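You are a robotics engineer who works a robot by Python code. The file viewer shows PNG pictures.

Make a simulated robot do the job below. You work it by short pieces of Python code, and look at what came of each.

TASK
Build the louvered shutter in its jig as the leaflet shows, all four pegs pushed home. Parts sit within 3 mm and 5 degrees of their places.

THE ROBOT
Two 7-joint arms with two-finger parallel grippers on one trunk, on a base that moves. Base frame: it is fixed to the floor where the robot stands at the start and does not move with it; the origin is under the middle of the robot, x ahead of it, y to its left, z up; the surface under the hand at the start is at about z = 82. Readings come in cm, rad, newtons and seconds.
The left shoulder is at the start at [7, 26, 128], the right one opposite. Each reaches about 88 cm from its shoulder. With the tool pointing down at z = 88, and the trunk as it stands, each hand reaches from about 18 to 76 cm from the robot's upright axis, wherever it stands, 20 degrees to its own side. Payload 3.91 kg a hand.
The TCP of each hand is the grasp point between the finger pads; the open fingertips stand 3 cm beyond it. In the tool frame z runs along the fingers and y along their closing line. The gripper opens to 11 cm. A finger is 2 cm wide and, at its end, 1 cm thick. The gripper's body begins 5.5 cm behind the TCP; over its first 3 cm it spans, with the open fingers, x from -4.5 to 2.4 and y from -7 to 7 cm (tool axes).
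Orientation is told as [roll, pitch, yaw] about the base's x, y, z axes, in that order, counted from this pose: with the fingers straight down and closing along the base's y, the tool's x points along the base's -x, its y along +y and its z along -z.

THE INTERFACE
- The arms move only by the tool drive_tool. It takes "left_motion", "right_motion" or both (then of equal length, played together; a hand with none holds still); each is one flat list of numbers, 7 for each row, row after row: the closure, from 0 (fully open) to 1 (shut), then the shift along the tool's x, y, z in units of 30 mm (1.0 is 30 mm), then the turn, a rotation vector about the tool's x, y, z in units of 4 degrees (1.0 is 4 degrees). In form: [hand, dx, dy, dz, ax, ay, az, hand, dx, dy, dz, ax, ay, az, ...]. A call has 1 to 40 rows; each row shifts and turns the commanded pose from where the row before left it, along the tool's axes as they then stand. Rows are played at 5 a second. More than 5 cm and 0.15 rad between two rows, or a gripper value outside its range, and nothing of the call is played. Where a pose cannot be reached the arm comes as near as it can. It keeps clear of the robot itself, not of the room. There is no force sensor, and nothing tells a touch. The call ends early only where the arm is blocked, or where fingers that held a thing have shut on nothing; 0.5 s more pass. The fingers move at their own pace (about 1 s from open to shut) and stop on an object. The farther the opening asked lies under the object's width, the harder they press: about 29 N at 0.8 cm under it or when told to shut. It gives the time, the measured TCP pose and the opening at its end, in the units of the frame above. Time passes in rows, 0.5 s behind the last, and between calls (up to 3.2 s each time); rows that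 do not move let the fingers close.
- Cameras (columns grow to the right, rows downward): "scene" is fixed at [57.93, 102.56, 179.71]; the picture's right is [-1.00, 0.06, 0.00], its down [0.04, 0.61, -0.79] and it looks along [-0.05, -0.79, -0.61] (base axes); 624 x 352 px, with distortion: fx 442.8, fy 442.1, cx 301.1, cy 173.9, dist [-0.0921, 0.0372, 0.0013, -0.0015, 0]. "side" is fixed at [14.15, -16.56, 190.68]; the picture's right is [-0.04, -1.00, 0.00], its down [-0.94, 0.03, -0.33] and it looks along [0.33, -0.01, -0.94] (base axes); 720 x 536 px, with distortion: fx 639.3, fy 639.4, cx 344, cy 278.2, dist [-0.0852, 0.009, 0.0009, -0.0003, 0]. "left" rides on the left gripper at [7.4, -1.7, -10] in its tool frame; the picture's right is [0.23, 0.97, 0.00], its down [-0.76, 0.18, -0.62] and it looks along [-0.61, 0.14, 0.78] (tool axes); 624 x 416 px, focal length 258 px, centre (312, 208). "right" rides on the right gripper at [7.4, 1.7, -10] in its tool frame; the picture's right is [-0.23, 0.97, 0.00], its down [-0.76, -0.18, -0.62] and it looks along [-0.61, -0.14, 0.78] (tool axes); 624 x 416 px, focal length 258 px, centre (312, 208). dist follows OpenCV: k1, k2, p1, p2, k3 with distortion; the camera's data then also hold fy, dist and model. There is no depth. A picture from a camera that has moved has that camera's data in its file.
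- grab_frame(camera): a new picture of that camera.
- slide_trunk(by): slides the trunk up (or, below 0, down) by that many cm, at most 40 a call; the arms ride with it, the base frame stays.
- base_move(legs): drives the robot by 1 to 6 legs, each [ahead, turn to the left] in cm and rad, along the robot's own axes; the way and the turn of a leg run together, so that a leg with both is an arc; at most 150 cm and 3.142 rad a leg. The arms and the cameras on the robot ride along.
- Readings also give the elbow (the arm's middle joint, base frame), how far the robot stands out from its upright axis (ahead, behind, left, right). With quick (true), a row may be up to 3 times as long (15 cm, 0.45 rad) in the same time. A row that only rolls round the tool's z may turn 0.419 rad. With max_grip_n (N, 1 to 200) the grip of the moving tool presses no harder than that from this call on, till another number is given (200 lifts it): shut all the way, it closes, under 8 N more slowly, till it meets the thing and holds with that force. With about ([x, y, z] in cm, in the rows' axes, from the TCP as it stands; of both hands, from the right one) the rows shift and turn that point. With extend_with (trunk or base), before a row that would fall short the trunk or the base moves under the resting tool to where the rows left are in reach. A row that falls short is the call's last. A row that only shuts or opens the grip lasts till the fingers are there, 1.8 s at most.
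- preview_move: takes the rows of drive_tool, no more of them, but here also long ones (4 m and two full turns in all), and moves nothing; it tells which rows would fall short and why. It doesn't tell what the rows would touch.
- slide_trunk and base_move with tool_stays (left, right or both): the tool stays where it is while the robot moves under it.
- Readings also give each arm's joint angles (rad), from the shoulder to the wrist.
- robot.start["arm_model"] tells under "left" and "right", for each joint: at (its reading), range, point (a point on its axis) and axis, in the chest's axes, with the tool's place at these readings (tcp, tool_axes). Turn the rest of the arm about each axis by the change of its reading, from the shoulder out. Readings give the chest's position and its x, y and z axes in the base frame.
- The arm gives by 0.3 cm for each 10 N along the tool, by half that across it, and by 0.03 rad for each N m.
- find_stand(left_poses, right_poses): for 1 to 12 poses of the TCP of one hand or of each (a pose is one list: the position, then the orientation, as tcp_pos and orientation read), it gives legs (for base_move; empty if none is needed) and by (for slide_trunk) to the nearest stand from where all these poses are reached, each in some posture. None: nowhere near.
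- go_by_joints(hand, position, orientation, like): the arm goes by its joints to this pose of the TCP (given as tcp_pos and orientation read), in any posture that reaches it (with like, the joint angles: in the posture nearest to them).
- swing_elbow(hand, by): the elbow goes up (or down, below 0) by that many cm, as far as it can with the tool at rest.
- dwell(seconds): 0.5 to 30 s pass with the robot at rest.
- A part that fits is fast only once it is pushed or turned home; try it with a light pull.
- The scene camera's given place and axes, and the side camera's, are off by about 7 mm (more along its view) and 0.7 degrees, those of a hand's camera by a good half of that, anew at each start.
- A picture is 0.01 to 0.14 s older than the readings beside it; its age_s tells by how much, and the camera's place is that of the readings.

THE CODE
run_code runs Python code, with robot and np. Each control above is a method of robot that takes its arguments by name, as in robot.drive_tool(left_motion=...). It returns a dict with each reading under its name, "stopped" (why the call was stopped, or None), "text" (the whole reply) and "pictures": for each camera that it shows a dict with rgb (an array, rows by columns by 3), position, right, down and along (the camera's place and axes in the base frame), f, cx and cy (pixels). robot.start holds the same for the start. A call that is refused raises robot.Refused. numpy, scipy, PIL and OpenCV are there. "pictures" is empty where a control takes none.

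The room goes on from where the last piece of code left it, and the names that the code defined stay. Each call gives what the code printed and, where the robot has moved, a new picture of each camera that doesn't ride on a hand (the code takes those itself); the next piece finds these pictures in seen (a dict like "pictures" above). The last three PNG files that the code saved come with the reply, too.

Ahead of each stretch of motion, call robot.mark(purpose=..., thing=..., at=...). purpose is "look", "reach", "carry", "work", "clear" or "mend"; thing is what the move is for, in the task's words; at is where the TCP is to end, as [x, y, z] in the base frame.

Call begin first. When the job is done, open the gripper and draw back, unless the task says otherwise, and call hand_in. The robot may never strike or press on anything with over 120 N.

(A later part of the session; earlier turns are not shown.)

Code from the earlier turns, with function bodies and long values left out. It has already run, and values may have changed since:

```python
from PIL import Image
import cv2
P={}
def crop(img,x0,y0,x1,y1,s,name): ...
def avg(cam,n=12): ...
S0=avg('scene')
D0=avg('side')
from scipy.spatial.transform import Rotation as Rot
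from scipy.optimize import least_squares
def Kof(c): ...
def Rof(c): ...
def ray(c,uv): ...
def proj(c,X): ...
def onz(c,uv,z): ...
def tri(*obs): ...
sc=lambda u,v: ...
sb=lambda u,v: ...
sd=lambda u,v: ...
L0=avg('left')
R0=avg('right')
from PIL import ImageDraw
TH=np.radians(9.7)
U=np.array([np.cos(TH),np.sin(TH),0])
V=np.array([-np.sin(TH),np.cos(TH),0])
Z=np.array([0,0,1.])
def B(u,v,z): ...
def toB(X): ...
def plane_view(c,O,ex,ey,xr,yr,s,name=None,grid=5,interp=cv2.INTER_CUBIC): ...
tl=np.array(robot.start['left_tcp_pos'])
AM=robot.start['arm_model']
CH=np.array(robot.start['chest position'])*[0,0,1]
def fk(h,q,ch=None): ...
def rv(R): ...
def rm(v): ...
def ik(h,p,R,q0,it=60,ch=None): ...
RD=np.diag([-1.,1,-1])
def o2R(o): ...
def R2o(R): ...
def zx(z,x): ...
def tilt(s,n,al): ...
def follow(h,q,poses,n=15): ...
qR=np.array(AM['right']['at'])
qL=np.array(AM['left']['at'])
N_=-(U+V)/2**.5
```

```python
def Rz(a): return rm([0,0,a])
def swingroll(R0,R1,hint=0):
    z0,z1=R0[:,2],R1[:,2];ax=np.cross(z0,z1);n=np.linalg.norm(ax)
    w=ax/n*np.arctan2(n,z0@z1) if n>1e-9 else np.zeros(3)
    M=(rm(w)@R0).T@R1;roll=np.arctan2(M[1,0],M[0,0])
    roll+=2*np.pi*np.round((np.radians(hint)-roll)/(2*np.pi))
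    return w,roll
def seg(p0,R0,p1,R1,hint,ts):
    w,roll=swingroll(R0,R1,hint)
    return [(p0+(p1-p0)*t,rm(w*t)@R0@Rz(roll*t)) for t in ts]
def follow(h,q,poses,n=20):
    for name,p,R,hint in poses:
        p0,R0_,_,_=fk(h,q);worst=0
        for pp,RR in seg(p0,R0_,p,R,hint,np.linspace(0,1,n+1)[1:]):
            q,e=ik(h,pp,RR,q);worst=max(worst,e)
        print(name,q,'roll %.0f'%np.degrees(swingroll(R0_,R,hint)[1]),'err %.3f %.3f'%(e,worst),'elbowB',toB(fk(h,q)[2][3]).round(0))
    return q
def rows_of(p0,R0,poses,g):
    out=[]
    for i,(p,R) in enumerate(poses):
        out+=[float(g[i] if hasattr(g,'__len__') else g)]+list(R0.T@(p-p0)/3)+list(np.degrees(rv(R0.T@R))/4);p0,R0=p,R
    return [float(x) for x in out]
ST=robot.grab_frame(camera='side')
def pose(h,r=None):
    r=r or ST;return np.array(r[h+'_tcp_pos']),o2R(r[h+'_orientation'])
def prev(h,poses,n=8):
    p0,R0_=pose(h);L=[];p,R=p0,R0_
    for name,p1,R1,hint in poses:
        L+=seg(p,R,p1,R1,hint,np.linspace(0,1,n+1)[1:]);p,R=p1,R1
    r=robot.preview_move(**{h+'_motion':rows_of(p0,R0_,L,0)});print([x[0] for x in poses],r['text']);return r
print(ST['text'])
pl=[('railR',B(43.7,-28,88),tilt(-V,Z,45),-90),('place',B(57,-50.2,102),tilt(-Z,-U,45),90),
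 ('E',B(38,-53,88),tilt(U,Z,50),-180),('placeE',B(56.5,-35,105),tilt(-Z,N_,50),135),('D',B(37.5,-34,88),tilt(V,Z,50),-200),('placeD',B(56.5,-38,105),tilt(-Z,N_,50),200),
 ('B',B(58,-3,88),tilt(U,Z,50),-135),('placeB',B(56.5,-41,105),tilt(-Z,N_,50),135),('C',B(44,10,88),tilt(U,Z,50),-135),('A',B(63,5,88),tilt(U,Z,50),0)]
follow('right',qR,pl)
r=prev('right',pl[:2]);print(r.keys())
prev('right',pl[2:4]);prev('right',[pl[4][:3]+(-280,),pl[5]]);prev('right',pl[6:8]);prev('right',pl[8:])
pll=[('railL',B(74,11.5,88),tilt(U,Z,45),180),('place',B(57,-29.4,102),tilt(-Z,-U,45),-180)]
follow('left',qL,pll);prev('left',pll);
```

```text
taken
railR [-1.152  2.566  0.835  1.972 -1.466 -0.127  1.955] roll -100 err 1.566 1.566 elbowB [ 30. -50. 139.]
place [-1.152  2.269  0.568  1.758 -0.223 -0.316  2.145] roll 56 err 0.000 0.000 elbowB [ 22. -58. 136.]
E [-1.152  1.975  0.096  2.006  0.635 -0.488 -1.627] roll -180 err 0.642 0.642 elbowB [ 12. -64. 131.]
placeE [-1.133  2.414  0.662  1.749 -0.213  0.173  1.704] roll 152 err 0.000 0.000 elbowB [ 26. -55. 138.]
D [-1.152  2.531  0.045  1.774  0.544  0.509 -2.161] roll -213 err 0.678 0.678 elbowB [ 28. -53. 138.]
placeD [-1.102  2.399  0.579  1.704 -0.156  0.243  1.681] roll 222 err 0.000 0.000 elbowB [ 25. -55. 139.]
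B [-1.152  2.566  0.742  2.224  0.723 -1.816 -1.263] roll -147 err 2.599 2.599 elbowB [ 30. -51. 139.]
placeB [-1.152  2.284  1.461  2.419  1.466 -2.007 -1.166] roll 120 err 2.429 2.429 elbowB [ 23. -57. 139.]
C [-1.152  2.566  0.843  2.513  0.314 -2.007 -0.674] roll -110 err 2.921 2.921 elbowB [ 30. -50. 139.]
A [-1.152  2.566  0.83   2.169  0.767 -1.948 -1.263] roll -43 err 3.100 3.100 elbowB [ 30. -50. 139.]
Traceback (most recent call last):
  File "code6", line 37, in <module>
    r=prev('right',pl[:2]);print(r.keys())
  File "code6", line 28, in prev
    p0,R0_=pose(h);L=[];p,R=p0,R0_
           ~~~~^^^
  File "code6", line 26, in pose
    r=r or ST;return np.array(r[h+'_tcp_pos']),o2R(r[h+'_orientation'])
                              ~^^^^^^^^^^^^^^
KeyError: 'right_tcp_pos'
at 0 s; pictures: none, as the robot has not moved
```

```python
ST=robot.start
def ik(h,p,R,q0,it=80,ch=None,center=0.0):
    q=np.array(q0,float);lo,hi=np.array(AM[h]['range']).T
    for k in range(it):
        pp,RR,pts,axs=fk(h,q,ch)
        e=np.r_[(p-pp)/20,cv2.Rodrigues(R@RR.T)[0].ravel()]
        if np.linalg.norm(e)<2e-4 and (center==0 or k>6):break
        J=np.r_[np.cross(axs,pp-pts).T/20,axs.T]
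        w=np.ones(7)
        g=center*(np.clip(lo+0.45-q,0,1)-np.clip(q-hi+0.45,0,1)) if k<=5 else np.zeros(7)
        for _ in range(3):
            dq=w*g+w*(J.T@np.linalg.solve((J*w)@J.T+2e-3*np.eye(6),e-J@(w*g)))
            bad=((q<=lo+1e-6)&(dq<0))|((q>=hi-1e-6)&(dq>0))
            if not bad.any():break
            w[bad]=0
        q=np.clip(q+dq*min(1,0.3/(np.abs(dq).max()+1e-9)),lo,hi)
    return q,np.linalg.norm(e)
rng=np.random.default_rng(0)
def marg(h,q):
    lo,hi=np.array(AM[h]['range']).T;return np.minimum(q-lo,hi-q).min()
def sols(h,p,R,ch,n=25):
    lo,hi=np.array(AM[h]['range']).T;out=[]
    for _ in range(n):
        q,e=ik(h,p,R,lo+(hi-lo)*rng.random(7),ch=ch,it=50)
        if e<1e-3: out.append(q)
    return out
pll=[('railL',B(74,11.5,88),tilt(U,Z,45),180),('place',B(57,-29.4,102),tilt(-Z,-U,45),-180)]
for zc in (128,108):
  print('--- chest',zc)
  for h,PL in (('right',pl),('left',pll)):
    for name,p,R,_ in PL:
        S=sols(h,p,R,np.array([0,0,zc]))
        for br in (0,1):
            s=[q for q in S if (q[1]>np.pi/2)==br]
            if s:
                q=max(s,key=lambda q:marg(h,q));print(h[0],name,br,len(s),q.round(2),'m%.2f'%marg(h,q),toB(fk(h,q,np.array([0,0,zc]))[2][3]).round(0))
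            else: print(h[0],name,br,'none')
r=prev('right',pl[:2]);print(r.keys())
prev('right',pl[2:4]);prev('right',[pl[4][:3]+(-280,),pl[5]]);prev('right',pl[6:8]);prev('left',pll);
```

```text
--- chest 128
r railR 0 1 [ 1.6  -0.26 -2.57  1.55 -1.36  0.08  1.59] m0.00 [ 40. -22. 126.]
r railR 1 none
r place 0 12 [ 1.43  1.07 -1.62  1.73 -0.67 -0.41  1.86] m0.78 [ 18. -62. 125.]
r place 1 6 [-1.15  2.27  0.56  1.76 -0.22 -0.32  2.15] m0.00 [ 22. -58. 136.]
r E 0 10 [-0.29  0.88  0.11  1.96 -0.58 -0.49 -2.1 ] m0.56 [ -6. -55. 104.]
r E 1 none
r placeE 0 8 [ 1.41  0.88 -1.4   1.69 -0.94  0.03  1.4 ] m0.52 [ 24. -58. 124.]
r placeE 1 3 [-1.08  2.47  0.53  1.75 -0.1   0.18  1.75] m0.07 [ 27. -54. 140.]
r D 0 7 [ 1.49  0.94 -2.33  1.72 -0.25  0.57 -2.46] m0.24 [ 21. -60. 124.]
r D 1 none
r placeD 0 6 [ 1.8   0.89 -2.05  1.68 -0.55  0.2   1.5 ] m0.51 [ 23. -58. 132.]
r placeD 1 6 [-1.03  2.5   0.36  1.7   0.06  0.25  1.78] m0.06 [ 27. -53. 141.]
r B 0 15 [ 0.85  0.07 -1.48  1.49 -0.03 -1.29 -1.75] m0.47 [ 31. -31. 103.]
r B 1 none
r placeB 0 10 [ 1.77  0.93 -2.    1.62 -0.6   0.25  1.43] m0.56 [ 22. -59. 132.]
r placeB 1 2 [-1.15  2.32  0.69  1.65 -0.27  0.3   1.58] m0.00 [ 23. -57. 137.]
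r C 0 4 [ 0.86 -0.21 -1.86  1.56  0.26 -1.64 -1.65] m0.19 [ 31. -21. 104.]
r C 1 none
r A 0 7 [ 0.91 -0.2  -1.45  1.07 -0.08 -1.15 -1.72] m0.20 [ 33. -21. 106.]
r A 1 none
l railL 0 10 [ 0.92  0.48 -1.14  1.33 -0.53 -0.99 -1.43] m0.88 [ 42.  34. 108.]
l railL 1 none
l place 0 none
l place 1 none
--- chest 108
r railR 0 1 [ 2.07 -0.15 -2.33  1.89 -1.46  0.33  1.55] m0.00 [ 37. -25. 124.]
r railR 1 none
r place 0 4 [ 2.21  0.98 -2.09  1.76 -0.88 -0.1   2.18] m0.48 [ 17. -60. 121.]
r place 1 7 [-0.6   2.42  0.35  1.8  -0.37  0.01  2.39] m0.15 [ 17. -54. 130.]
r E 0 4 [ 2.26  0.47  2.31  2.29  1.22 -0.43 -1.28] m0.22 [ 26. -50. 127.]
r E 1 10 [ 1.86  1.64 -1.96  2.3  -0.68 -0.42 -1.3 ] m0.22 [ -3. -64. 107.]
r placeE 0 8 [ 2.15  0.82 -1.92  1.67 -0.86  0.41  1.7 ] m0.60 [ 22. -56. 122.]
r placeE 1 4 [-0.82  2.38  0.9   1.7  -0.61  0.47  1.8 ] m0.19 [ 21. -55. 126.]
r D 0 7 [ 1.63  1.18 -1.71  2.01 -0.86  0.64 -2.28] m0.51 [ 14. -63. 109.]
r D 1 4 [-0.82  2.38  0.09  2.03  0.18  0.69 -2.05] m0.19 [ 20. -56. 125.]
r placeD 0 5 [ 1.98  0.87 -1.62  1.58 -1.11  0.38  1.53] m0.36 [ 22. -57. 119.]
r placeD 1 7 [-0.7   2.43  0.61  1.67 -0.37  0.56  1.84] m0.14 [ 19. -53. 129.]
r B 0 8 [ 0.87 -0.04 -1.09  1.79  0.28 -1.73 -2.44] m0.28 [ 33. -27.  85.]
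r B 1 none
r placeB 0 5 [ 1.71  0.84 -1.12  1.44 -1.46  0.24  1.32] m0.00 [ 24. -57. 113.]
r placeB 1 6 [-0.7   2.4   0.58  1.61 -0.37  0.62  1.79] m0.16 [ 19. -54. 129.]
r C 0 none
r C 1 none
r A 0 12 [ 0.99 -0.27 -0.91  1.37 -0.66 -1.55 -1.66] m0.13 [ 35. -20.  90.]
r A 1 none
l railL 0 12 [ 1.81  0.46 -1.99  1.57 -1.02 -0.54 -0.34] m0.45 [ 48.  33. 115.]
l railL 1 none
l place 0 none
l place 1 none
['railR', 'place'] right hand would fall short: row 4, 5, 6, 7, 8, 9, 10, 11, 12, 13, 14 (row 4: joint 1, 2 at its end (1 is at the shoulder); short by 1.8 cm and 0.087 rad; another posture of the arm reaches the last pose; with extend_with the robot looks for a place from which the rows are in reach)
dict_keys(['stopped', 'text', 'right hand would fall short', 'pictures'])
['E', 'placeE'] right hand would fall short: row 8, 9, 10, 11 (row 8: joint 1 at its end (1 is at the shoulder); short by 3.3 cm and 0.436 rad; another posture of the arm reaches the last pose; with extend_with the robot looks for a place from which the rows are in reach)
['D', 'placeD'] right hand would fall short: row 7, 8, 9, 10, 11, 12 (row 7: joint 1 at its end (1 is at the shoulder); short by 3.0 cm and 0.454 rad; another posture of the arm reaches the last pose; with extend_with the robot looks for a place from which the rows are in reach)
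['B', 'placeB'] right hand would fall short: row 4, 5, 6, 7, 8, 9, 10, 11, 12, 13, 14 (row 4: joint 1, 2 at its end (1 is at the shoulder); short by 3.6 cm and 0.192 rad; another posture of the arm reaches the last pose; with extend_with the robot looks for a place from which the rows are in reach)
['railL', 'place'] left hand would fall short: row 5, 6, 7, 8, 9, 10, 11, 12, 13, 14, 15, 16 (row 5: joint 1, 2 at its end (1 is at the shoulder); short by 1.6 cm and 0.105 rad; no clear posture reaches the last pose from here; it does with the tool turned by [-0.175, -0.035, -0.192] rad about the base axes; with extend_with the robot looks for a place from which the rows are in reach)
at 0 s; pictures: scene, side
```

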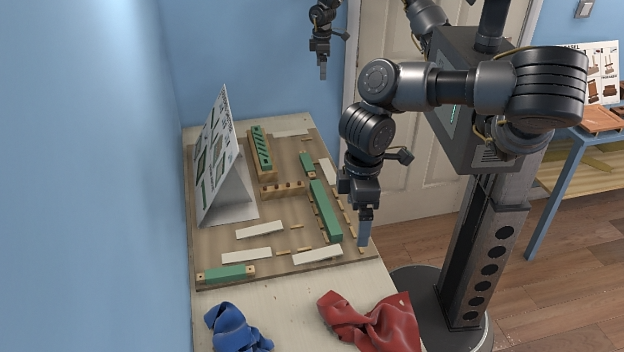

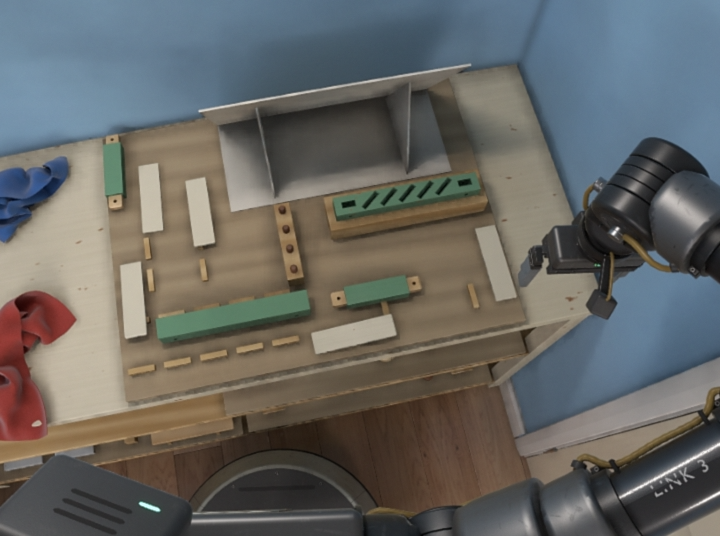

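```python
pl=[('look',B(75,-30,120),tilt(U,Z,5)),('railL',B(74,11.7,88),tilt(U,Z,45)),('placeL',B(57.5,-29.4,101),tilt(-Z,-U,45)),('railR',B(43.7,-35,88),tilt(V,Z,45)),('placeR',B(57.5,-50.2,101),tilt(-Z,-U,45)),
 ('E',B(37.5,-53,87.7),tilt(U,Z,50)),('placeE',B(56.5,-35,105),tilt(-Z,N_,50)),('D',B(37.5,-34,88),tilt(V,Z,50)),
 ('B',B(58,-3,88),tilt(U,Z,50)),('A',B(63,5,87.7),tilt(U,Z,50)),('slat5',B(58.5,-46.2,106),zx(-Z,U-V)),('stile',B(44.4,-6.5,89),zx(-Z,-V)),('stileP',B(58.5,-39.8,106),zx(-Z,-V)),
 ('peg',B(49,-18,91.5),tilt(-U,Z,-20)),('pegLL',B(51,-29.4,91),tilt(U,Z,70)),('pegLR',B(51,-50.2,91),tilt(U,Z,70)),('pegUR',B(51,-50.2,104),tilt(U,Z,70))]
for hd,zc in ((15,128),(25,128),(25,136)):
    print('---',hd,zc);Rb=Rz(np.radians(hd));ch=np.array([0,0,zc]);h='right'
    for name,p,R in pl:
        s=[q for q in sols(h,Rb.T@p,Rb.T@R,ch,30) if q[1]<1.57 and q[2]<1]
        if s:
            q=max(s,key=lambda q:marg(h,q));print(name,len(s),q.round(2),'m%.2f'%marg(h,q),toB(Rb@fk(h,q,ch)[2][3]).round(0))
        else: print(name,'none')
print([toB(onz(L0,px,84)).round(0) for px in [(375,235),(430,0),(493,243)]],onz(D0,(285,450),10))
```

```text
--- 15 128
look 9 [ 1.69  0.26  0.19  0.08 -1.11 -1.8  -2.21] m0.04 [ 46. -32. 135.]
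railL 10 [ 1.05 -0.31 -1.18  0.42 -0.17 -0.86 -1.76] m0.09 [ 39.  -8. 112.]
placeL 12 [ 1.44  1.01 -1.65  2.17 -1.09 -0.89  2.62] m0.34 [ 35. -53. 125.]
railR 5 [ 1.29  1.28 -1.98  1.73 -0.51  0.51 -2.57] m0.43 [ 25. -59. 123.]
placeR 13 [ 0.59  1.46 -0.78  1.9  -0.66 -0.45  1.82] m0.61 [ 18. -62. 124.]
E 4 [-0.56  0.46  0.85  2.01 -0.95 -0.43 -2.27] m0.50 [ -5. -45.  99.]
placeE 7 [ 1.62  1.32 -1.73  1.95 -0.76  0.02  1.5 ] m0.56 [ 25. -60. 128.]
D 10 [ 1.33  1.37 -2.17  1.87 -0.34  0.5  -2.59] m0.39 [ 22. -61. 124.]
B 14 [ 0.8   0.35 -1.52  1.73  0.44 -1.44 -1.99] m0.57 [ 37. -33. 103.]
A 13 [ 0.94  0.13 -1.44  1.38 -0.32 -1.33 -1.33] m0.53 [ 40. -24. 106.]
slat5 1 [ 2.14  0.83 -2.53  1.44 -1.1   0.43 -0.16] m0.03 [ 36. -50. 140.]
stile 7 [ 1.59  0.2  -2.09  1.89 -1.07 -0.14  1.74] m0.39 [ 47. -27. 127.]
stileP 6 [ 2.06  0.81 -2.32  1.54 -1.2   0.34  0.76] m0.24 [ 37. -49. 139.]
peg 8 [ 0.16  0.06 -0.17  2.15 -0.02 -1.96  0.29] m0.05 [ 19. -26.  91.]
pegLL 7 [ 0.31  0.92 -1.35  2.11  1.17 -0.75 -2.66] m0.29 [ 20. -53. 104.]
pegLR 10 [ 0.13  1.37 -1.18  1.85  0.77 -0.38 -1.91] m0.67 [ 15. -61. 118.]
pegUR 6 [-0.25  0.63  0.74  2.14 -0.87 -0.53 -2.06] m0.38 [  6. -50.  99.]
--- 25 128
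look 1 [ 2.06  0.46 -2.43  0.67 -1.47  0.71 -1.22] m0.00 [ 48. -29. 142.]
railL 17 [ 1.03  0.05 -1.23  0.89 -0.42 -1.08 -1.39] m0.45 [ 45. -14. 109.]
placeL 9 [ 0.15  0.6  -0.22  2.32  1.19 -1.75 -0.47] m0.20 [ 27. -41.  97.]
railR 4 [ 0.38  1.52 -1.13  1.81 -0.48  0.5  -2.62] m0.38 [ 26. -59. 124.]
placeR 2 [-1.05  1.29  0.92  1.98 -0.7  -0.43  1.74] m0.10 [ 17. -61. 122.]
E 1 [-0.87  0.41  0.94  2.01 -0.72 -0.28 -2.25] m0.28 [ -6. -47. 105.]
placeE 3 [-0.15  1.31  0.36  2.04 -1.18 -0.04  1.41] m0.29 [ 25. -58. 119.]
D 2 [-1.04  1.42  0.25  1.92 -0.49  0.49 -2.71] m0.11 [ 21. -60. 123.]
B 15 [ 0.82  0.56 -1.48  1.9  -0.03 -1.53 -1.45] m0.47 [ 42. -34. 105.]
A 21 [ 0.96  0.3  -1.38  1.53 -0.79 -1.4  -0.82] m0.60 [ 45. -23. 107.]
slat5 3 [ 2.32  1.17 -2.54  1.56 -1.31  0.27 -0.22] m0.03 [ 36. -52. 137.]
stile 4 [ 1.51  0.44 -2.    2.05 -1.19 -0.25  1.84] m0.28 [ 51. -27. 125.]
stileP 6 [ 2.15  1.14 -2.27  1.68 -1.38  0.21  0.75] m0.08 [ 38. -51. 136.]
peg 7 [ 1.42  0.78 -1.85  2.28 -1.41 -0.68 -2.94] m0.06 [ 48. -39. 123.]
pegLL 11 [-0.31 -0.13  0.62  2.21 -0.45 -0.61 -2.92] m0.08 [  4. -23.  91.]
pegLR 8 [-0.48  0.37  0.85  1.89 -0.6  -0.25 -2.49] m0.52 [  4. -42.  96.]
pegUR 3 [-0.99  0.82  0.85  2.19 -0.22 -0.39 -1.95] m0.16 [  3. -56. 113.]
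--- 25 136
look 3 [ 2.05  0.56 -2.51  0.99 -1.13  0.64 -0.88] m0.05 [ 48. -33. 149.]
railL 11 [ 0.95 -0.09 -1.28  0.53 -0.14 -0.84 -1.59] m0.32 [ 42.  -9. 115.]
placeL 10 [ 0.12  1.03 -0.29  2.17 -0.92 -1.07  1.94] m0.35 [ 27. -53. 116.]
railR 7 [ 0.92  1.36 -1.96  1.61 -0.18  0.54 -2.61] m0.39 [ 31. -56. 129.]
placeR 4 [-0.69  1.17  0.47  1.86 -0.55 -0.47  1.51] m0.46 [ 17. -59. 124.]
E 8 [-0.37  1.4  -1.32  1.74  1.05 -0.35 -1.71] m0.41 [ 21. -59. 127.]
placeE 8 [ 0.43  1.57 -0.85  1.98 -0.49 -0.04  1.36] m0.54 [ 26. -59. 135.]
D 10 [ 0.64  1.41 -1.81  1.72 -0.05  0.53 -2.66] m0.34 [ 28. -58. 128.]
B 18 [ 0.7   0.46 -1.64  1.64  0.77 -1.33 -2.05] m0.68 [ 39. -31. 109.]
A 18 [ 0.9   0.28 -1.62  1.36 -0.13 -1.27 -1.23] m0.68 [ 44. -23. 113.]
slat5 10 [ 1.75  1.26 -1.96  1.49 -1.36  0.07 -0.29] m0.11 [ 37. -53. 137.]
stile 16 [ 1.39  0.39 -2.13  1.87 -1.01 -0.34  1.7 ] m0.44 [ 51. -25. 128.]
stileP 5 [ 1.79  1.18 -2.03  1.64 -1.31  0.07  0.71] m0.15 [ 39. -51. 138.]
peg 6 [-0.07  0.18 -0.12  2.11  0.22 -1.7   0.21] m0.30 [ 16. -29.  99.]
pegLL 5 [-0.46  0.33 -0.01  1.96  0.3  -0.36 -2.82] m0.18 [  4. -38. 103.]
pegLR 16 [-0.61  1.09 -0.39  1.63  0.73 -0.15 -1.99] m0.54 [ 14. -57. 119.]
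pegUR 6 [-0.44  0.38  0.98  2.01 -0.77 -0.35 -2.36] m0.50 [  5. -43. 104.]
[array([88., 51., 84.]), array([41., 49., 84.]), array([89., 82., 84.])] [28.364 -0.827 10.   ]
at 0 s; pictures: none, as the robot has not moved
```

```python
def mount(h,c,r):
    p,R=pose(h,r);return R.T@(c['position']-p),R.T@Rof(c)
MT={'left':mount('left',L0,robot.start),'right':mount('right',R0,robot.start)}
print(MT)
def handcam(h,p,R):
    t,M=MT[h];Rc=R@M;return dict(position=p+R@t,right=Rc[:,0],down=Rc[:,1],along=Rc[:,2],f=257.5,cx=312,cy=208)
GP=np.array([[x,y,z] for x in(-1,1) for y in(-6.7,6.7) for z in(3,)]+[[x,y,z] for x in(-4.8,2.6) for y in(-7.3,7.3) for z in(-5.5,-12)]+[[10,y,z] for y in(-3.5,3.5) for z in(-9,-13)]+[[x,y,-19] for x in(-5,5) for y in(-5,5)])
LP=np.array([B(68.5+14.5*t,v,111-26*t) for t in(0.03,.5,.97) for v in(-10,-30,-49)]);LN=B(.874,0,.487)
Rb=Rz(np.radians(20));ch=np.array([0,0,128.]);lo,hi=np.array(AM['right']['range']).T
def cost(q,show=False):
    p,R,_,_=fk('right',q,ch);p=Rb@p;R=Rb@R;c=handcam('right',p,R);uv=proj(c,LP);G=toB(p+GP@R.T)
    d=c['position']-LP;res=(d@LN)/(d*d).sum(1)*257
    front=np.clip(5+d@c['along'],0,None)
    uv=np.clip(uv,-2000,2000)
    if show:print(q,toB(p),toB(R.T).round(2).tolist(),toB(c['position']),res.round(1),uv.round(0).tolist())
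    return np.r_[np.clip(5-res,0,None),front,np.clip(10-uv[:,0],0,None)/10,np.clip(uv[:,0]-614,0,None)/10,np.clip(5-uv[:,1],0,None)/10,np.clip(uv[:,1]-(280-uv[:,0]*.146),0,None)/10,np.clip(G[:,0]-84.5,0,None)*3,np.clip(114-G[:,2],0,None)*3]
out=[]
for k in range(14):
    S=sols('right',Rb.T@B(66,rng.uniform(-45,-10),122),Rb.T@Rz(rng.uniform(-2,2))@tilt(U,Z,10),ch,5)
    S=[q for q in S if q[1]<1.57]
    if not S: continue
    s=least_squares(cost,np.clip(S[0],lo+.16,hi-.16),bounds=(lo+.15,hi-.15),max_nfev=60);out.append((s.cost,s.x))
out.sort(key=lambda a:a[0])
for c_,q in out[:6]: print(round(c_,1));cost(q,True)
```

```text
{'left': (array([ 7.232, -1.723, -9.897]), array([[ 0.224, -0.762, -0.607],
       [ 0.974,  0.175,  0.14 ],
       [-0.   , -0.623,  0.782]])), 'right': (array([ 7.39 ,  1.86 , -9.984]), array([[-0.227, -0.761, -0.608],
       [ 0.974, -0.178, -0.141],
       [-0.001, -0.624,  0.782]]))}
10.4
[2.021 0.127 2.414 0.769 1.117 0.866 0.771] [ 75.672 -28.399 117.068] [[0.99, 0.02, 0.12], [0.02, -1.0, 0.0], [0.12, 0.0, -0.99]] [ 81.898 -30.137 127.837] [ 5.8 10.7  6.1  3.8  5.5  4.   2.4  2.9  2.4] [[136.0, 258.0], [348.0, 225.0], [602.0, 186.0], [165.0, 146.0], [329.0, 111.0], [515.0, 71.0], [184.0, 74.0], [318.0, 41.0], [464.0, 4.0]]
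10.4
[1.983 0.142 2.347 0.669 1.245 0.83  0.894] [ 75.672 -28.399 117.068] [[0.99, 0.02, 0.12], [0.02, -1.0, 0.0], [0.12, 0.0, -0.99]] [ 81.898 -30.137 127.837] [ 5.8 10.7  6.1  3.8  5.5  4.   2.4  2.9  2.4] [[136.0, 258.0], [348.0, 225.0], [602.0, 186.0], [165.0, 146.0], [329.0, 111.0], [515.0, 71.0], [184.0, 74.0], [318.0, 41.0], [464.0, 4.0]]
10.4
[2.002 0.133 2.378 0.72  1.185 0.847 0.834] [ 75.672 -28.398 117.068] [[0.99, 0.02, 0.12], [0.02, -1.0, 0.0], [0.12, 0.0, -0.99]] [ 81.898 -30.136 127.837] [ 5.8 10.7  6.1  3.8  5.5  4.   2.4  2.9  2.4] [[136.0, 258.0], [348.0, 225.0], [602.0, 186.0], [165.0, 146.0], [329.0, 111.0], [515.0, 71.0], [184.0, 74.0], [318.0, 41.0], [464.0, 4.0]]
10.4
[1.963 0.154 2.32  0.61  1.305 0.814 0.957] [ 75.672 -28.398 117.068] [[0.99, 0.02, 0.12], [0.02, -1.0, 0.0], [0.12, 0.0, -0.99]] [ 81.898 -30.136 127.837] [ 5.8 10.7  6.1  3.8  5.5  4.   2.4  2.9  2.4] [[136.0, 258.0], [348.0, 225.0], [602.0, 186.0], [165.0, 146.0], [329.0, 111.0], [515.0, 71.0], [184.0, 74.0], [318.0, 41.0], [464.0, 4.0]]
10.4
[2.019 0.127 2.41  0.764 1.125 0.864 0.778] [ 75.672 -28.399 117.068] [[0.99, 0.02, 0.12], [0.02, -1.0, 0.0], [0.12, 0.0, -0.99]] [ 81.898 -30.137 127.837] [ 5.8 10.7  6.1  3.8  5.5  4.   2.4  2.9  2.4] [[136.0, 258.0], [348.0, 225.0], [602.0, 186.0], [165.0, 146.0], [329.0, 111.0], [515.0, 71.0], [184.0, 74.0], [318.0, 41.0], [464.0, 4.0]]
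10.4
[1.963 0.13  2.285 0.626 1.312 0.773 0.974] [ 75.748 -27.743 117.071] [[0.99, 0.01, 0.12], [0.01, -1.0, 0.0], [0.12, 0.0, -0.99]] [ 81.857 -29.531 127.9  ] [ 5.9 10.7  6.   3.9  5.5  3.9  2.4  2.9  2.4] [[144.0, 259.0], [356.0, 225.0], [614.0, 184.0], [172.0, 148.0], [335.0, 112.0], [522.0, 70.0], [190.0, 77.0], [322.0, 43.0], [469.0, 5.0]]
at 0 s; pictures: none, as the robot has not moved
```

```python
for c in ('left','right'): print(P[c]['position'],robot.grab_frame(camera=c)['pictures'][c]['position'])
for hd in (20,25):
  Rb=Rz(np.radians(hd));out=[]
  for q0 in ([2.0,.46,-2.3,.67,-1.3,.71,-1.22],[1.7,.5,-1.6,.6,-1.3,0,-.8],[1.5,.3,-1,.5,-1.3,-.8,0],[1.4,.2,0,.5,0,-1.7,2],[1.4,.2,-.3,.5,-.3,-1.7,-2.5]):
    s=least_squares(cost,np.clip(q0,lo+.13,hi-.13),bounds=(lo+.12,hi-.12),max_nfev=150);out.append((s.cost,s.x))
  out.sort(key=lambda a:a[0])
  for c_,q in out[:4]: print(hd,round(c_,1));cost(q,True)
```

```text
[ 36.48  38.96 130.88] [ 36.48  38.96 130.88]
[ 34.27 -45.87 121.56] [ 34.27 -45.87 121.56]
20 10.4
[ 1.962  0.298 -2.446  0.576 -1.346  0.782 -1.156] [ 75.721 -27.96  117.07 ] [[0.99, 0.01, 0.12], [0.02, -1.0, -0.0], [0.12, 0.0, -0.99]] [ 81.88  -29.736 127.871] [ 5.9 10.7  6.   3.9  5.5  3.9  2.4  2.9  2.4] [[141.0, 258.0], [353.0, 225.0], [610.0, 185.0], [170.0, 147.0], [333.0, 111.0], [520.0, 71.0], [188.0, 76.0], [321.0, 42.0], [468.0, 4.0]]
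20 10.4
[ 1.962  0.298 -2.446  0.576 -1.346  0.782 -1.156] [ 75.721 -27.96  117.07 ] [[0.99, 0.01, 0.12], [0.02, -1.0, -0.0], [0.12, 0.0, -0.99]] [ 81.88  -29.736 127.871] [ 5.9 10.7  6.   3.9  5.5  3.9  2.4  2.9  2.4] [[141.0, 258.0], [353.0, 225.0], [610.0, 185.0], [170.0, 147.0], [333.0, 111.0], [520.0, 71.0], [188.0, 76.0], [321.0, 42.0], [468.0, 4.0]]
20 16.9
[ 1.647  0.107  0.072  0.155 -1.346 -1.887 -1.814] [ 76.45  -16.683 118.956] [[0.99, 0.07, 0.16], [0.04, -0.97, 0.22], [0.17, -0.21, -0.96]] [ 82.128 -15.817 130.126] [9.  7.1 3.3 4.9 4.3 2.5 2.7 2.5 1.8] [[237.0, 252.0], [442.0, 197.0], [615.0, 151.0], [226.0, 147.0], [384.0, 110.0], [521.0, 78.0], [219.0, 83.0], [347.0, 55.0], [461.0, 31.0]]
20 19.0
[ 1.671  0.586  0.479  0.155 -0.651 -1.887  2.882] [ 75.489 -43.228 122.022] [[0.85, 0.46, 0.26], [0.52, -0.83, -0.21], [0.12, 0.32, -0.94]] [ 81.567 -44.511 132.938] [3.  6.4 8.2 2.3 3.9 4.5 1.7 2.3 2.5] [[49.0, 88.0], [207.0, 157.0], [375.0, 231.0], [140.0, 35.0], [269.0, 87.0], [404.0, 141.0], [201.0, -0.0], [310.0, 41.0], [422.0, 84.0]]
25 10.4
[ 2.062  0.512 -2.389  0.845 -1.325  0.627 -1.049] [ 75.672 -28.399 117.068] [[0.99, 0.02, 0.12], [0.02, -1.0, 0.0], [0.12, 0.0, -0.99]] [ 81.898 -30.137 127.837] [ 5.8 10.7  6.1  3.8  5.5  4.   2.4  2.9  2.4] [[136.0, 258.0], [348.0, 225.0], [602.0, 186.0], [165.0, 146.0], [329.0, 111.0], [515.0, 71.0], [184.0, 74.0], [318.0, 41.0], [464.0, 4.0]]
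25 10.4
[ 2.053  0.514 -2.364  0.832 -1.346  0.612 -1.066] [ 75.672 -28.401 117.068] [[0.99, 0.02, 0.12], [0.02, -1.0, 0.0], [0.12, 0.0, -0.99]] [ 81.898 -30.139 127.837] [ 5.8 10.7  6.1  3.8  5.5  4.   2.4  2.9  2.4] [[136.0, 258.0], [348.0, 225.0], [602.0, 186.0], [165.0, 146.0], [329.0, 111.0], [515.0, 71.0], [184.0, 74.0], [318.0, 41.0], [464.0, 4.0]]
25 24.9
[ 1.668  0.038 -0.078  0.155 -1.346 -1.887 -1.655] [ 77.244  -7.666 120.07 ] [[0.97, 0.09, 0.23], [0.0, -0.94, 0.34], [0.25, -0.33, -0.91]] [ 81.941  -5.521 131.52 ] [8.7 4.6 2.2 4.7 3.2 1.8 2.6 2.1 1.4] [[323.0, 240.0], [490.0, 182.0], [615.0, 138.0], [283.0, 154.0], [417.0, 117.0], [522.0, 88.0], [259.0, 102.0], [370.0, 76.0], [460.0, 54.0]]
25 35.6
[ 1.739 -0.069 -0.353  0.155 -0.508 -1.887  2.882] [ 78.139  -5.038 125.767] [[0.55, 0.78, -0.29], [0.82, -0.42, 0.39], [0.18, -0.46, -0.87]] [ 81.862   4.514 133.024] [6.4 3.1 1.6 3.9 2.3 1.4 2.4 1.7 1.1] [[216.0, 174.0], [320.0, 214.0], [368.0, 233.0], [222.0, 75.0], [314.0, 143.0], [360.0, 177.0], [227.0, 1.0], [310.0, 85.0], [353.0, 129.0]]
at 0 s; pictures: none, as the robot has not moved
```

```python
Rb=Rz(np.radians(22))
for tgt,q0 in ((B(53,-38,118),[2.0,1.2,-2.0,1.7,-1.3,.3,-1.]),(B(53,-38,118),[0.3,1.5,-.2,1.7,-1.2,.3,-1.]),(B(56,-36,119),[-.5,2.2,.3,1.7,-1.2,.3,-1.]),(B(75.5,-28.3,118),[2.0,0.4,-2.4,0.7,-1.33,0.7,-1.1])):
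    q1,e=ik('right',Rb.T@tgt,Rb.T@tilt(U,Z,25 if tgt@U<70 else 7),q0,center=.3);print(q1,e)
    for t in np.linspace(0,1,7):
        p,R,pts,_=fk('right',qR+(q1-qR)*t);print('  ',toB(Rb@p).round(0),toB(Rb@R[:,2]).round(2),toB(Rb@pts[3]).round(0))
```

```text
[ 2.613  1.273 -2.256  2.215 -1.466  0.025 -0.491] 2.3441350164586622e-05
   [ 51. -38. 112.] [ 0. -0. -1.] [ 32. -51. 146.]
   [ 47. -46. 113.] [ 0.12  0.02 -0.99] [ 23. -57. 144.]
   [ 45. -48. 111.] [ 0.18  0.13 -0.97] [ 18. -60. 138.]
   [ 45. -44. 107.] [ 0.21  0.25 -0.95] [ 18. -61. 131.]
   [ 48. -39. 108.] [ 0.23  0.29 -0.93] [ 23. -60. 129.]
   [ 51. -36. 111.] [ 0.29  0.2  -0.94] [ 28. -58. 132.]
   [ 53. -38. 118.] [ 0.42  0.   -0.91] [ 28. -57. 139.]
[ 2.67   1.258 -2.336  2.216 -1.432  0.027 -0.49 ] 1.377292761543176e-06
   [ 51. -38. 112.] [ 0. -0. -1.] [ 32. -51. 146.]
   [ 47. -47. 113.] [ 0.12  0.03 -0.99] [ 22. -57. 144.]
   [ 45. -48. 110.] [ 0.18  0.15 -0.97] [ 17. -60. 138.]
   [ 46. -44. 107.] [ 0.21  0.27 -0.94] [ 19. -61. 131.]
   [ 48. -38. 107.] [ 0.22  0.3  -0.93] [ 24. -60. 128.]
   [ 51. -36. 111.] [ 0.29  0.21 -0.93] [ 28. -58. 132.]
   [ 53. -38. 118.] [ 0.42 -0.   -0.91] [ 28. -57. 139.]
[-0.324  2.142  0.412  2.135 -1.077  0.077 -0.457] 1.767970764048895e-07
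   [ 51. -38. 112.] [ 0. -0. -1.] [ 32. -51. 146.]
   [ 52. -38. 113.] [ 0.07 -0.   -1.  ] [ 31. -51. 146.]
   [ 53. -37. 114.] [ 0.14 -0.01 -0.99] [ 31. -51. 147.]
   [ 54. -37. 115.] [ 0.21 -0.01 -0.98] [ 30. -52. 147.]
   [ 54. -37. 116.] [ 0.28 -0.   -0.96] [ 30. -52. 147.]
   [ 55. -36. 118.] [ 0.35 -0.   -0.94] [ 29. -52. 147.]
   [ 56. -36. 119.] [ 0.42  0.   -0.91] [ 28. -52. 147.]
[ 2.031  0.395 -2.42   0.724 -1.333  0.711 -1.079] 5.526432367831226e-05
   [ 51. -38. 112.] [ 0. -0. -1.] [ 32. -51. 146.]
   [ 49. -49. 108.] [ 0.04  0.21 -0.98] [ 24. -58. 139.]
   [ 47. -49.  98.] [ 0.02  0.47 -0.88] [ 23. -60. 128.]
   [ 51. -40.  90.] [-0.09  0.63 -0.77] [ 30. -56. 119.]
   [ 57. -31.  90.] [-0.23  0.59 -0.77] [ 40. -49. 119.]
   [ 66. -27.  97.] [-0.2   0.35 -0.91] [ 47. -39. 128.]
   [ 75. -28. 118.] [ 0.12  0.   -0.99] [ 47. -29. 142.]
at 0 s; pictures: none, as the robot has not moved
```

```python
PICS={}
def snap(name,cams=('right',),n=8):
    for c in cams:
        d=avg(c,n);d['cam']=c
        if c in('left','right'): d['tcp']=pose(c);d['w']=ST[c+'_gripper_width']
        PICS[name+'_'+c]=d
def upd(r,show=True):
    global ST
    ST=r
    if show:
        for h in ('right','left'):
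            p,R=pose(h);print(h[0],'B',toB(p).round(2),'z',toB(R[:,2]),'x',toB(R[:,0]),'w',r[h+'_gripper_width'],'q',r[h+'_joint angles'],'el',toB(r[h+'_elbow']).round(0))
        print('t',r['time'],'stopped',r['stopped'],r['chest position'],r['robot x, y, heading'])
    return r
def big(key,name,s=2,box=None):
    im=PICS[key]['rgb'];box=box or (0,0,im.shape[1],im.shape[0]);crop(im,*box,s,name)
snap('s0',('left','right','scene','side'))
pA=B(53,-38,118);RA=tilt(U,Z,22)
robot.mark(purpose='look',thing='leaflet',at=B(75.5,-28.3,118).tolist())
upd(robot.base_move(legs=[[0,0.384]]))
snap('s1',('left','right'))
upd(robot.go_by_joints(hand='right',position=pA.tolist(),orientation=R2o(RA).tolist(),like=[2.55,1.2,-2.25,2.15,-1.38,0.03,-0.5]))
snap('s2',('right',))
for k in('s0_right','s1_right','s2_right','s0_left','s1_left'):
    d=PICS[k];p,R=d['tcp'];print(k,R.T@(d['position']-p),rv(R.T@Rof(d)))
big('s1_left','a.png');big('s1_right','b.png');big('s2_right','c.png')
```

```text
r B [ 50.91 -37.88 111.53] z [-0.003 -0.002 -1.   ] x [-0.977 -0.212  0.003] w 10.98 q [-0.513, 2.176, 0.361, 2.032, -1.122, 0.36, 2.379] el [ 32. -51. 146.]
l B [ 34.03  49.08 120.89] z [ 0.002  0.    -1.   ] x [-0.977 -0.215 -0.002] w 10.98 q [-0.443, 2.37, 0.524, 2.016, -1.159, 0.595, 2.532] el [ 10.  55. 152.]
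t 1.8 stopped None [0.07, -0.19, 127.94] [0.04, -0.0, 0.387]
r B [ 52.96 -38.1  117.89] z [ 0.377  0.001 -0.926] x [ 0.926 -0.004  0.377] w 10.98 q [2.616, 1.251, -2.279, 2.182, -1.464, 0.072, -0.504] el [ 29. -57. 139.]
l B [ 34.04  49.03 120.87] z [-0.001 -0.001 -1.   ] x [-0.977 -0.213  0.001] w 10.98 q [-0.443, 2.372, 0.52, 2.018, -1.154, 0.593, 2.534] el [ 10.  55. 153.]
t 8.1 stopped None [0.01, -0.05, 128.01] [0.04, -0.0, 0.385]
s0_right [ 7.39   1.86  -9.984] [-0.48  -0.603  1.723]
s1_right [  7.377   1.85  -10.01 ] [-0.481 -0.601  1.724]
s2_right [  7.503   1.666 -10.111] [-0.477 -0.605  1.722]
s0_left [ 7.232 -1.723 -9.897] [-0.567 -0.451  1.29 ]
s1_left [  7.341  -1.726 -10.155] [-0.565 -0.45   1.288]
at 8 s; pictures: scene, side, a.png, b.png, c.png
```

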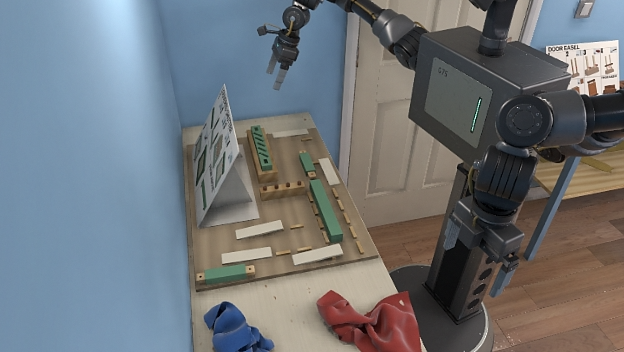

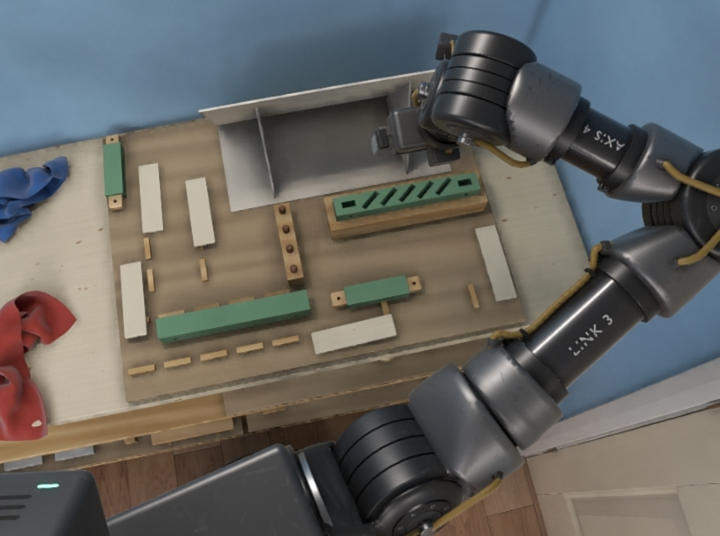

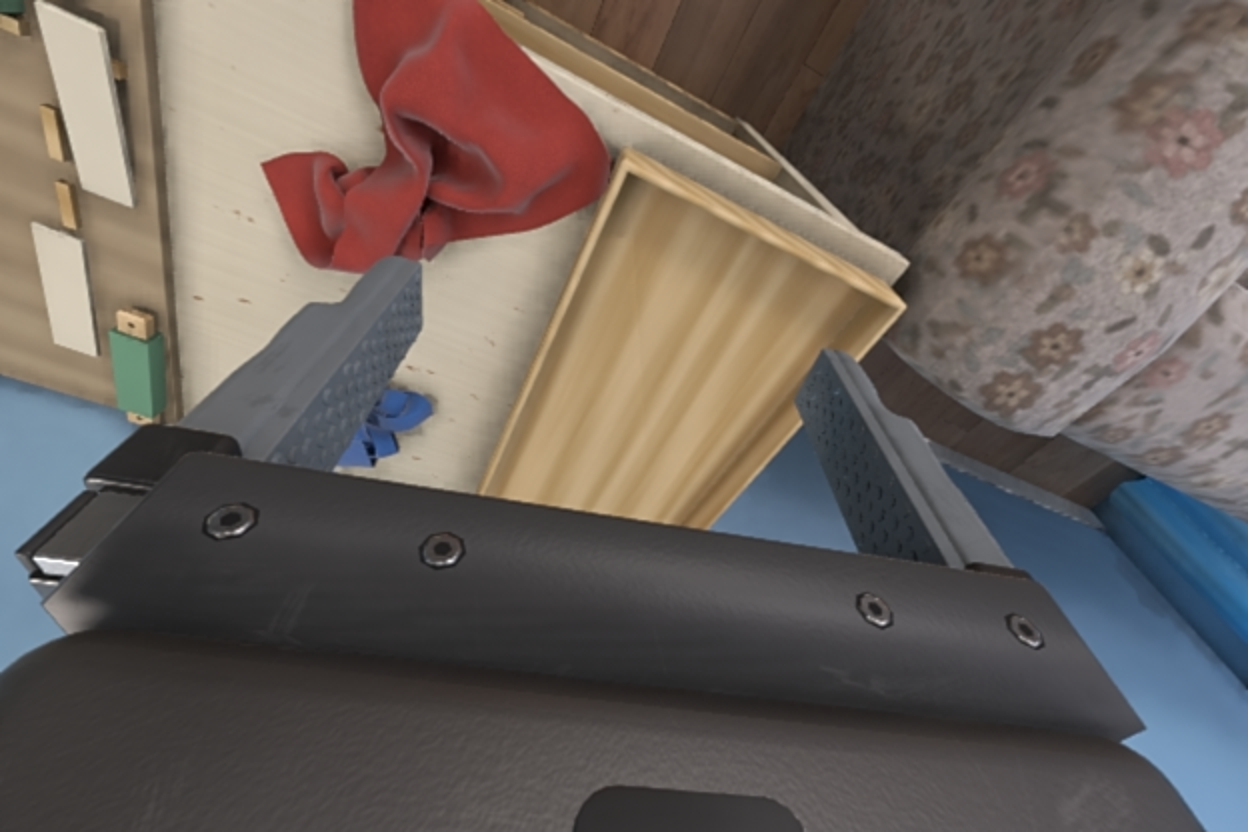

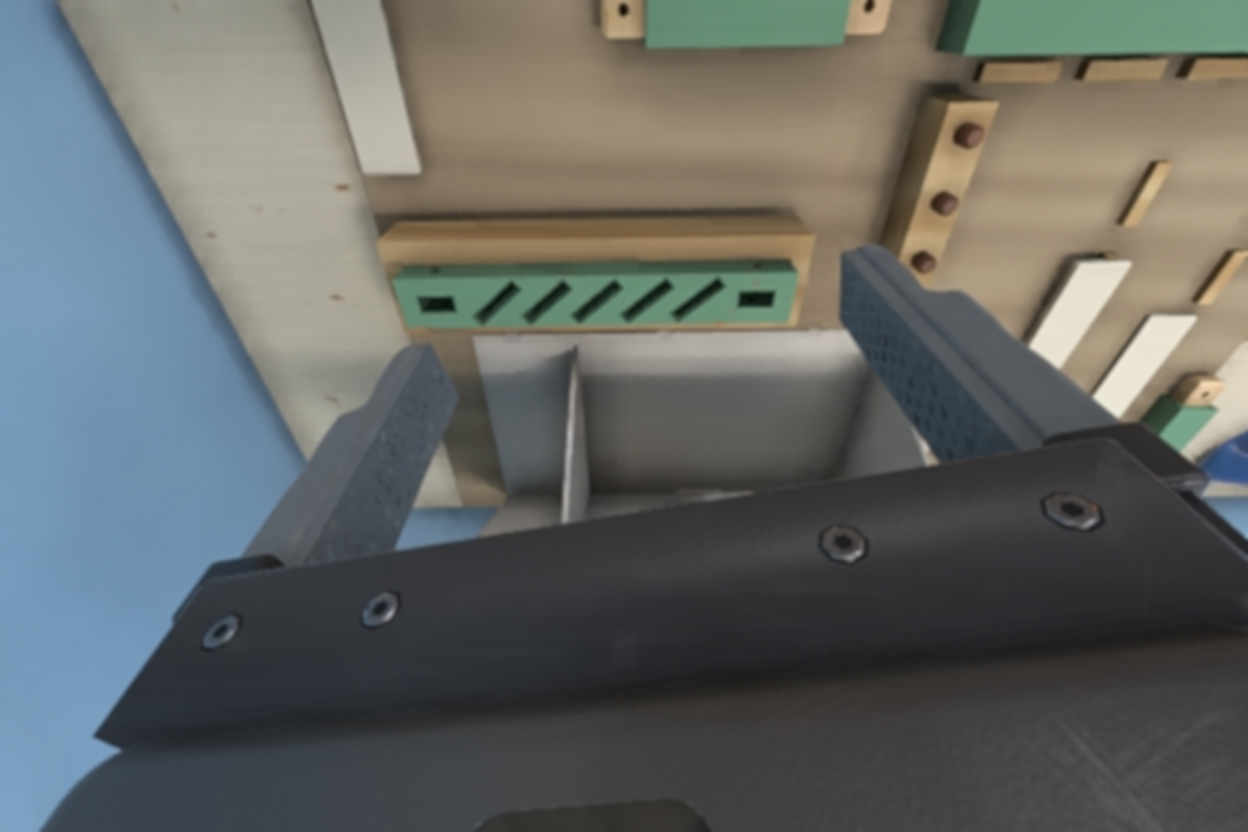

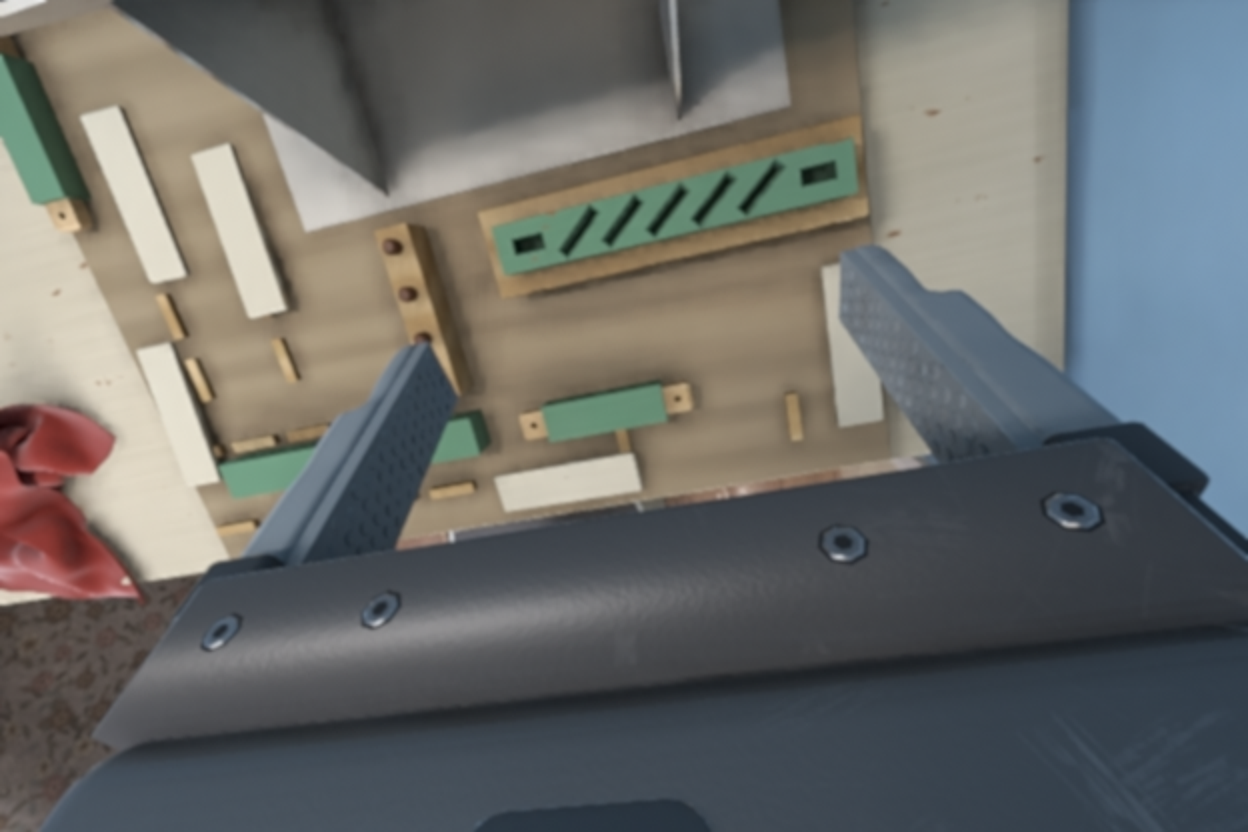

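```python
CMD={'right':(pA,RA),'left':pose('left')};GR={'right':0.,'left':0.}
def g_of(w): return float(np.clip(1-w/11,0,1))
def plan(h,wps,smooth=True):
    p,R=CMD[h];g=GR[h];L=[(p,R)];G=[g]
    for w in wps:
        p1=w.get('p',p);R1=w.get('R',R);g1=w.get('g',g)
        sw,roll=swingroll(R,R1,w.get('roll',0))
        n=int(np.ceil(max(np.linalg.norm(p1-p)/w.get('v',4.),np.hypot(np.linalg.norm(sw),roll)/w.get('a',0.14),w.get('n',1))-1e-9))
        L+=seg(p,R,p1,R1,w.get('roll',0),np.linspace(0,1,n+1)[1:]);G+=list(np.linspace(g,g1,n+1)[1:]) if w.get('ramp') else [g1]*n
        p,R,g=p1,R1,g1
    if smooth and len(L)>3:
        L=L+[L[-1]];G=G+[G[-1]]
        L=[L[0]]+[((a[0]+b[0])/2,a[1]@rm(rv(a[1].T@b[1])/2)) for a,b in zip(L[:-1],L[1:])]
    return L[1:],G[1:]
def move(right=None,left=None,check=True,dry=False,smooth=True,show=True,**kw):
    PL={h:plan(h,w,smooth) for h,w in(('right',right),('left',left)) if w}
    n=max(len(v[0]) for v in PL.values())
    PL={h:(L+[L[-1]]*(n-len(L)),G+[G[-1]]*(n-len(G))) for h,(L,G) in PL.items()}
    assert n<=40,n
    a={h+'_motion':rows_of(*CMD[h],L,G) for h,(L,G) in PL.items()}
    if check or dry:
        t=robot.preview_move(**a)['text']
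        if dry or 'fall short: row' in t:
            print(n,'rows;',t)
            if dry: return PL
            raise RuntimeError('falls short')
    r=robot.drive_tool(**a,**kw);upd(r,False)
    for h,(L,G) in PL.items():
        CMD[h]=L[-1];GR[h]=G[-1];p,R=pose(h)
        if show: print(h[0],n,'rows B',toB(p).round(2),'dp',toB(p-CMD[h][0]).round(2),'dR',toB(rv(R@CMD[h][1].T)),'w',r[h+'_gripper_width'],'q',np.round(r[h+'_joint angles'],2),'el',toB(r[h+'_elbow']).round(0),'ch',r['chest position'][2],'t',r['time'])
    if r['stopped']: print(r['text']);raise RuntimeError('stopped')
    return r
move(right=[dict(p=B(75.3,-28.3,118),R=tilt(U,Z,8))],dry=True)
r=move(right=[dict(p=B(75.3,-28.3,118),R=tilt(U,Z,8),v=3)]);print(r['text'])
snap('s3');big('s3_right','a.png',2.4,(60,0,624,300))
plane_view(PICS['s3_right'],B(68.5,-29.5,111),V,B(.487,0,-.874),(-23,23),(-2,32),30,'b.png',0)
```

```text
8 rows; every row is in reach
r 10 rows B [ 75.2  -28.29 117.92] dp [-0.1   0.01 -0.08] dR [ 0.001 -0.002 -0.002] w 10.98 q [ 2.07  0.44 -2.41  0.84 -1.28  0.66 -0.99] el [ 47. -31. 143.] ch 128.05 t 10.6
time: 10.6
left_tcp_pos: [25.28, 54.05, 120.9]
left_orientation: [-0.001, 0.001, 0.384]
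left_gripper_width: 10.98
left_joint angles: [-0.442, 2.372, 0.52, 2.016, -1.155, 0.595, 2.532]
left_elbow: [0.84, 55.51, 152.62]
right_tcp_pos: [78.89, -15.22, 117.92]
right_orientation: [-0.001, 0.142, -2.974]
right_gripper_width: 10.98
right_joint angles: [2.066, 0.436, -2.412, 0.84, -1.276, 0.663, -0.991]
right_elbow: [51.22, -22.66, 142.8]
right joints allow a turn about the tool's z of: [4.189, -2.094]
trunk travel left (down, up): [-79.0, 15.0]
robot x, y, heading: [0.04, -0.0, 0.385]
stands out: [75.4, 28.4, 59.6, 50.7]
chest position: [-0.03, -0.03, 128.05]
chest axes: [[0.927, 0.3751, 0.0], [-0.3751, 0.927, 0.0001], [0.0, -0.0001, 1.0]]
at 11 s; pictures: scene, side, a.png, b.png
```

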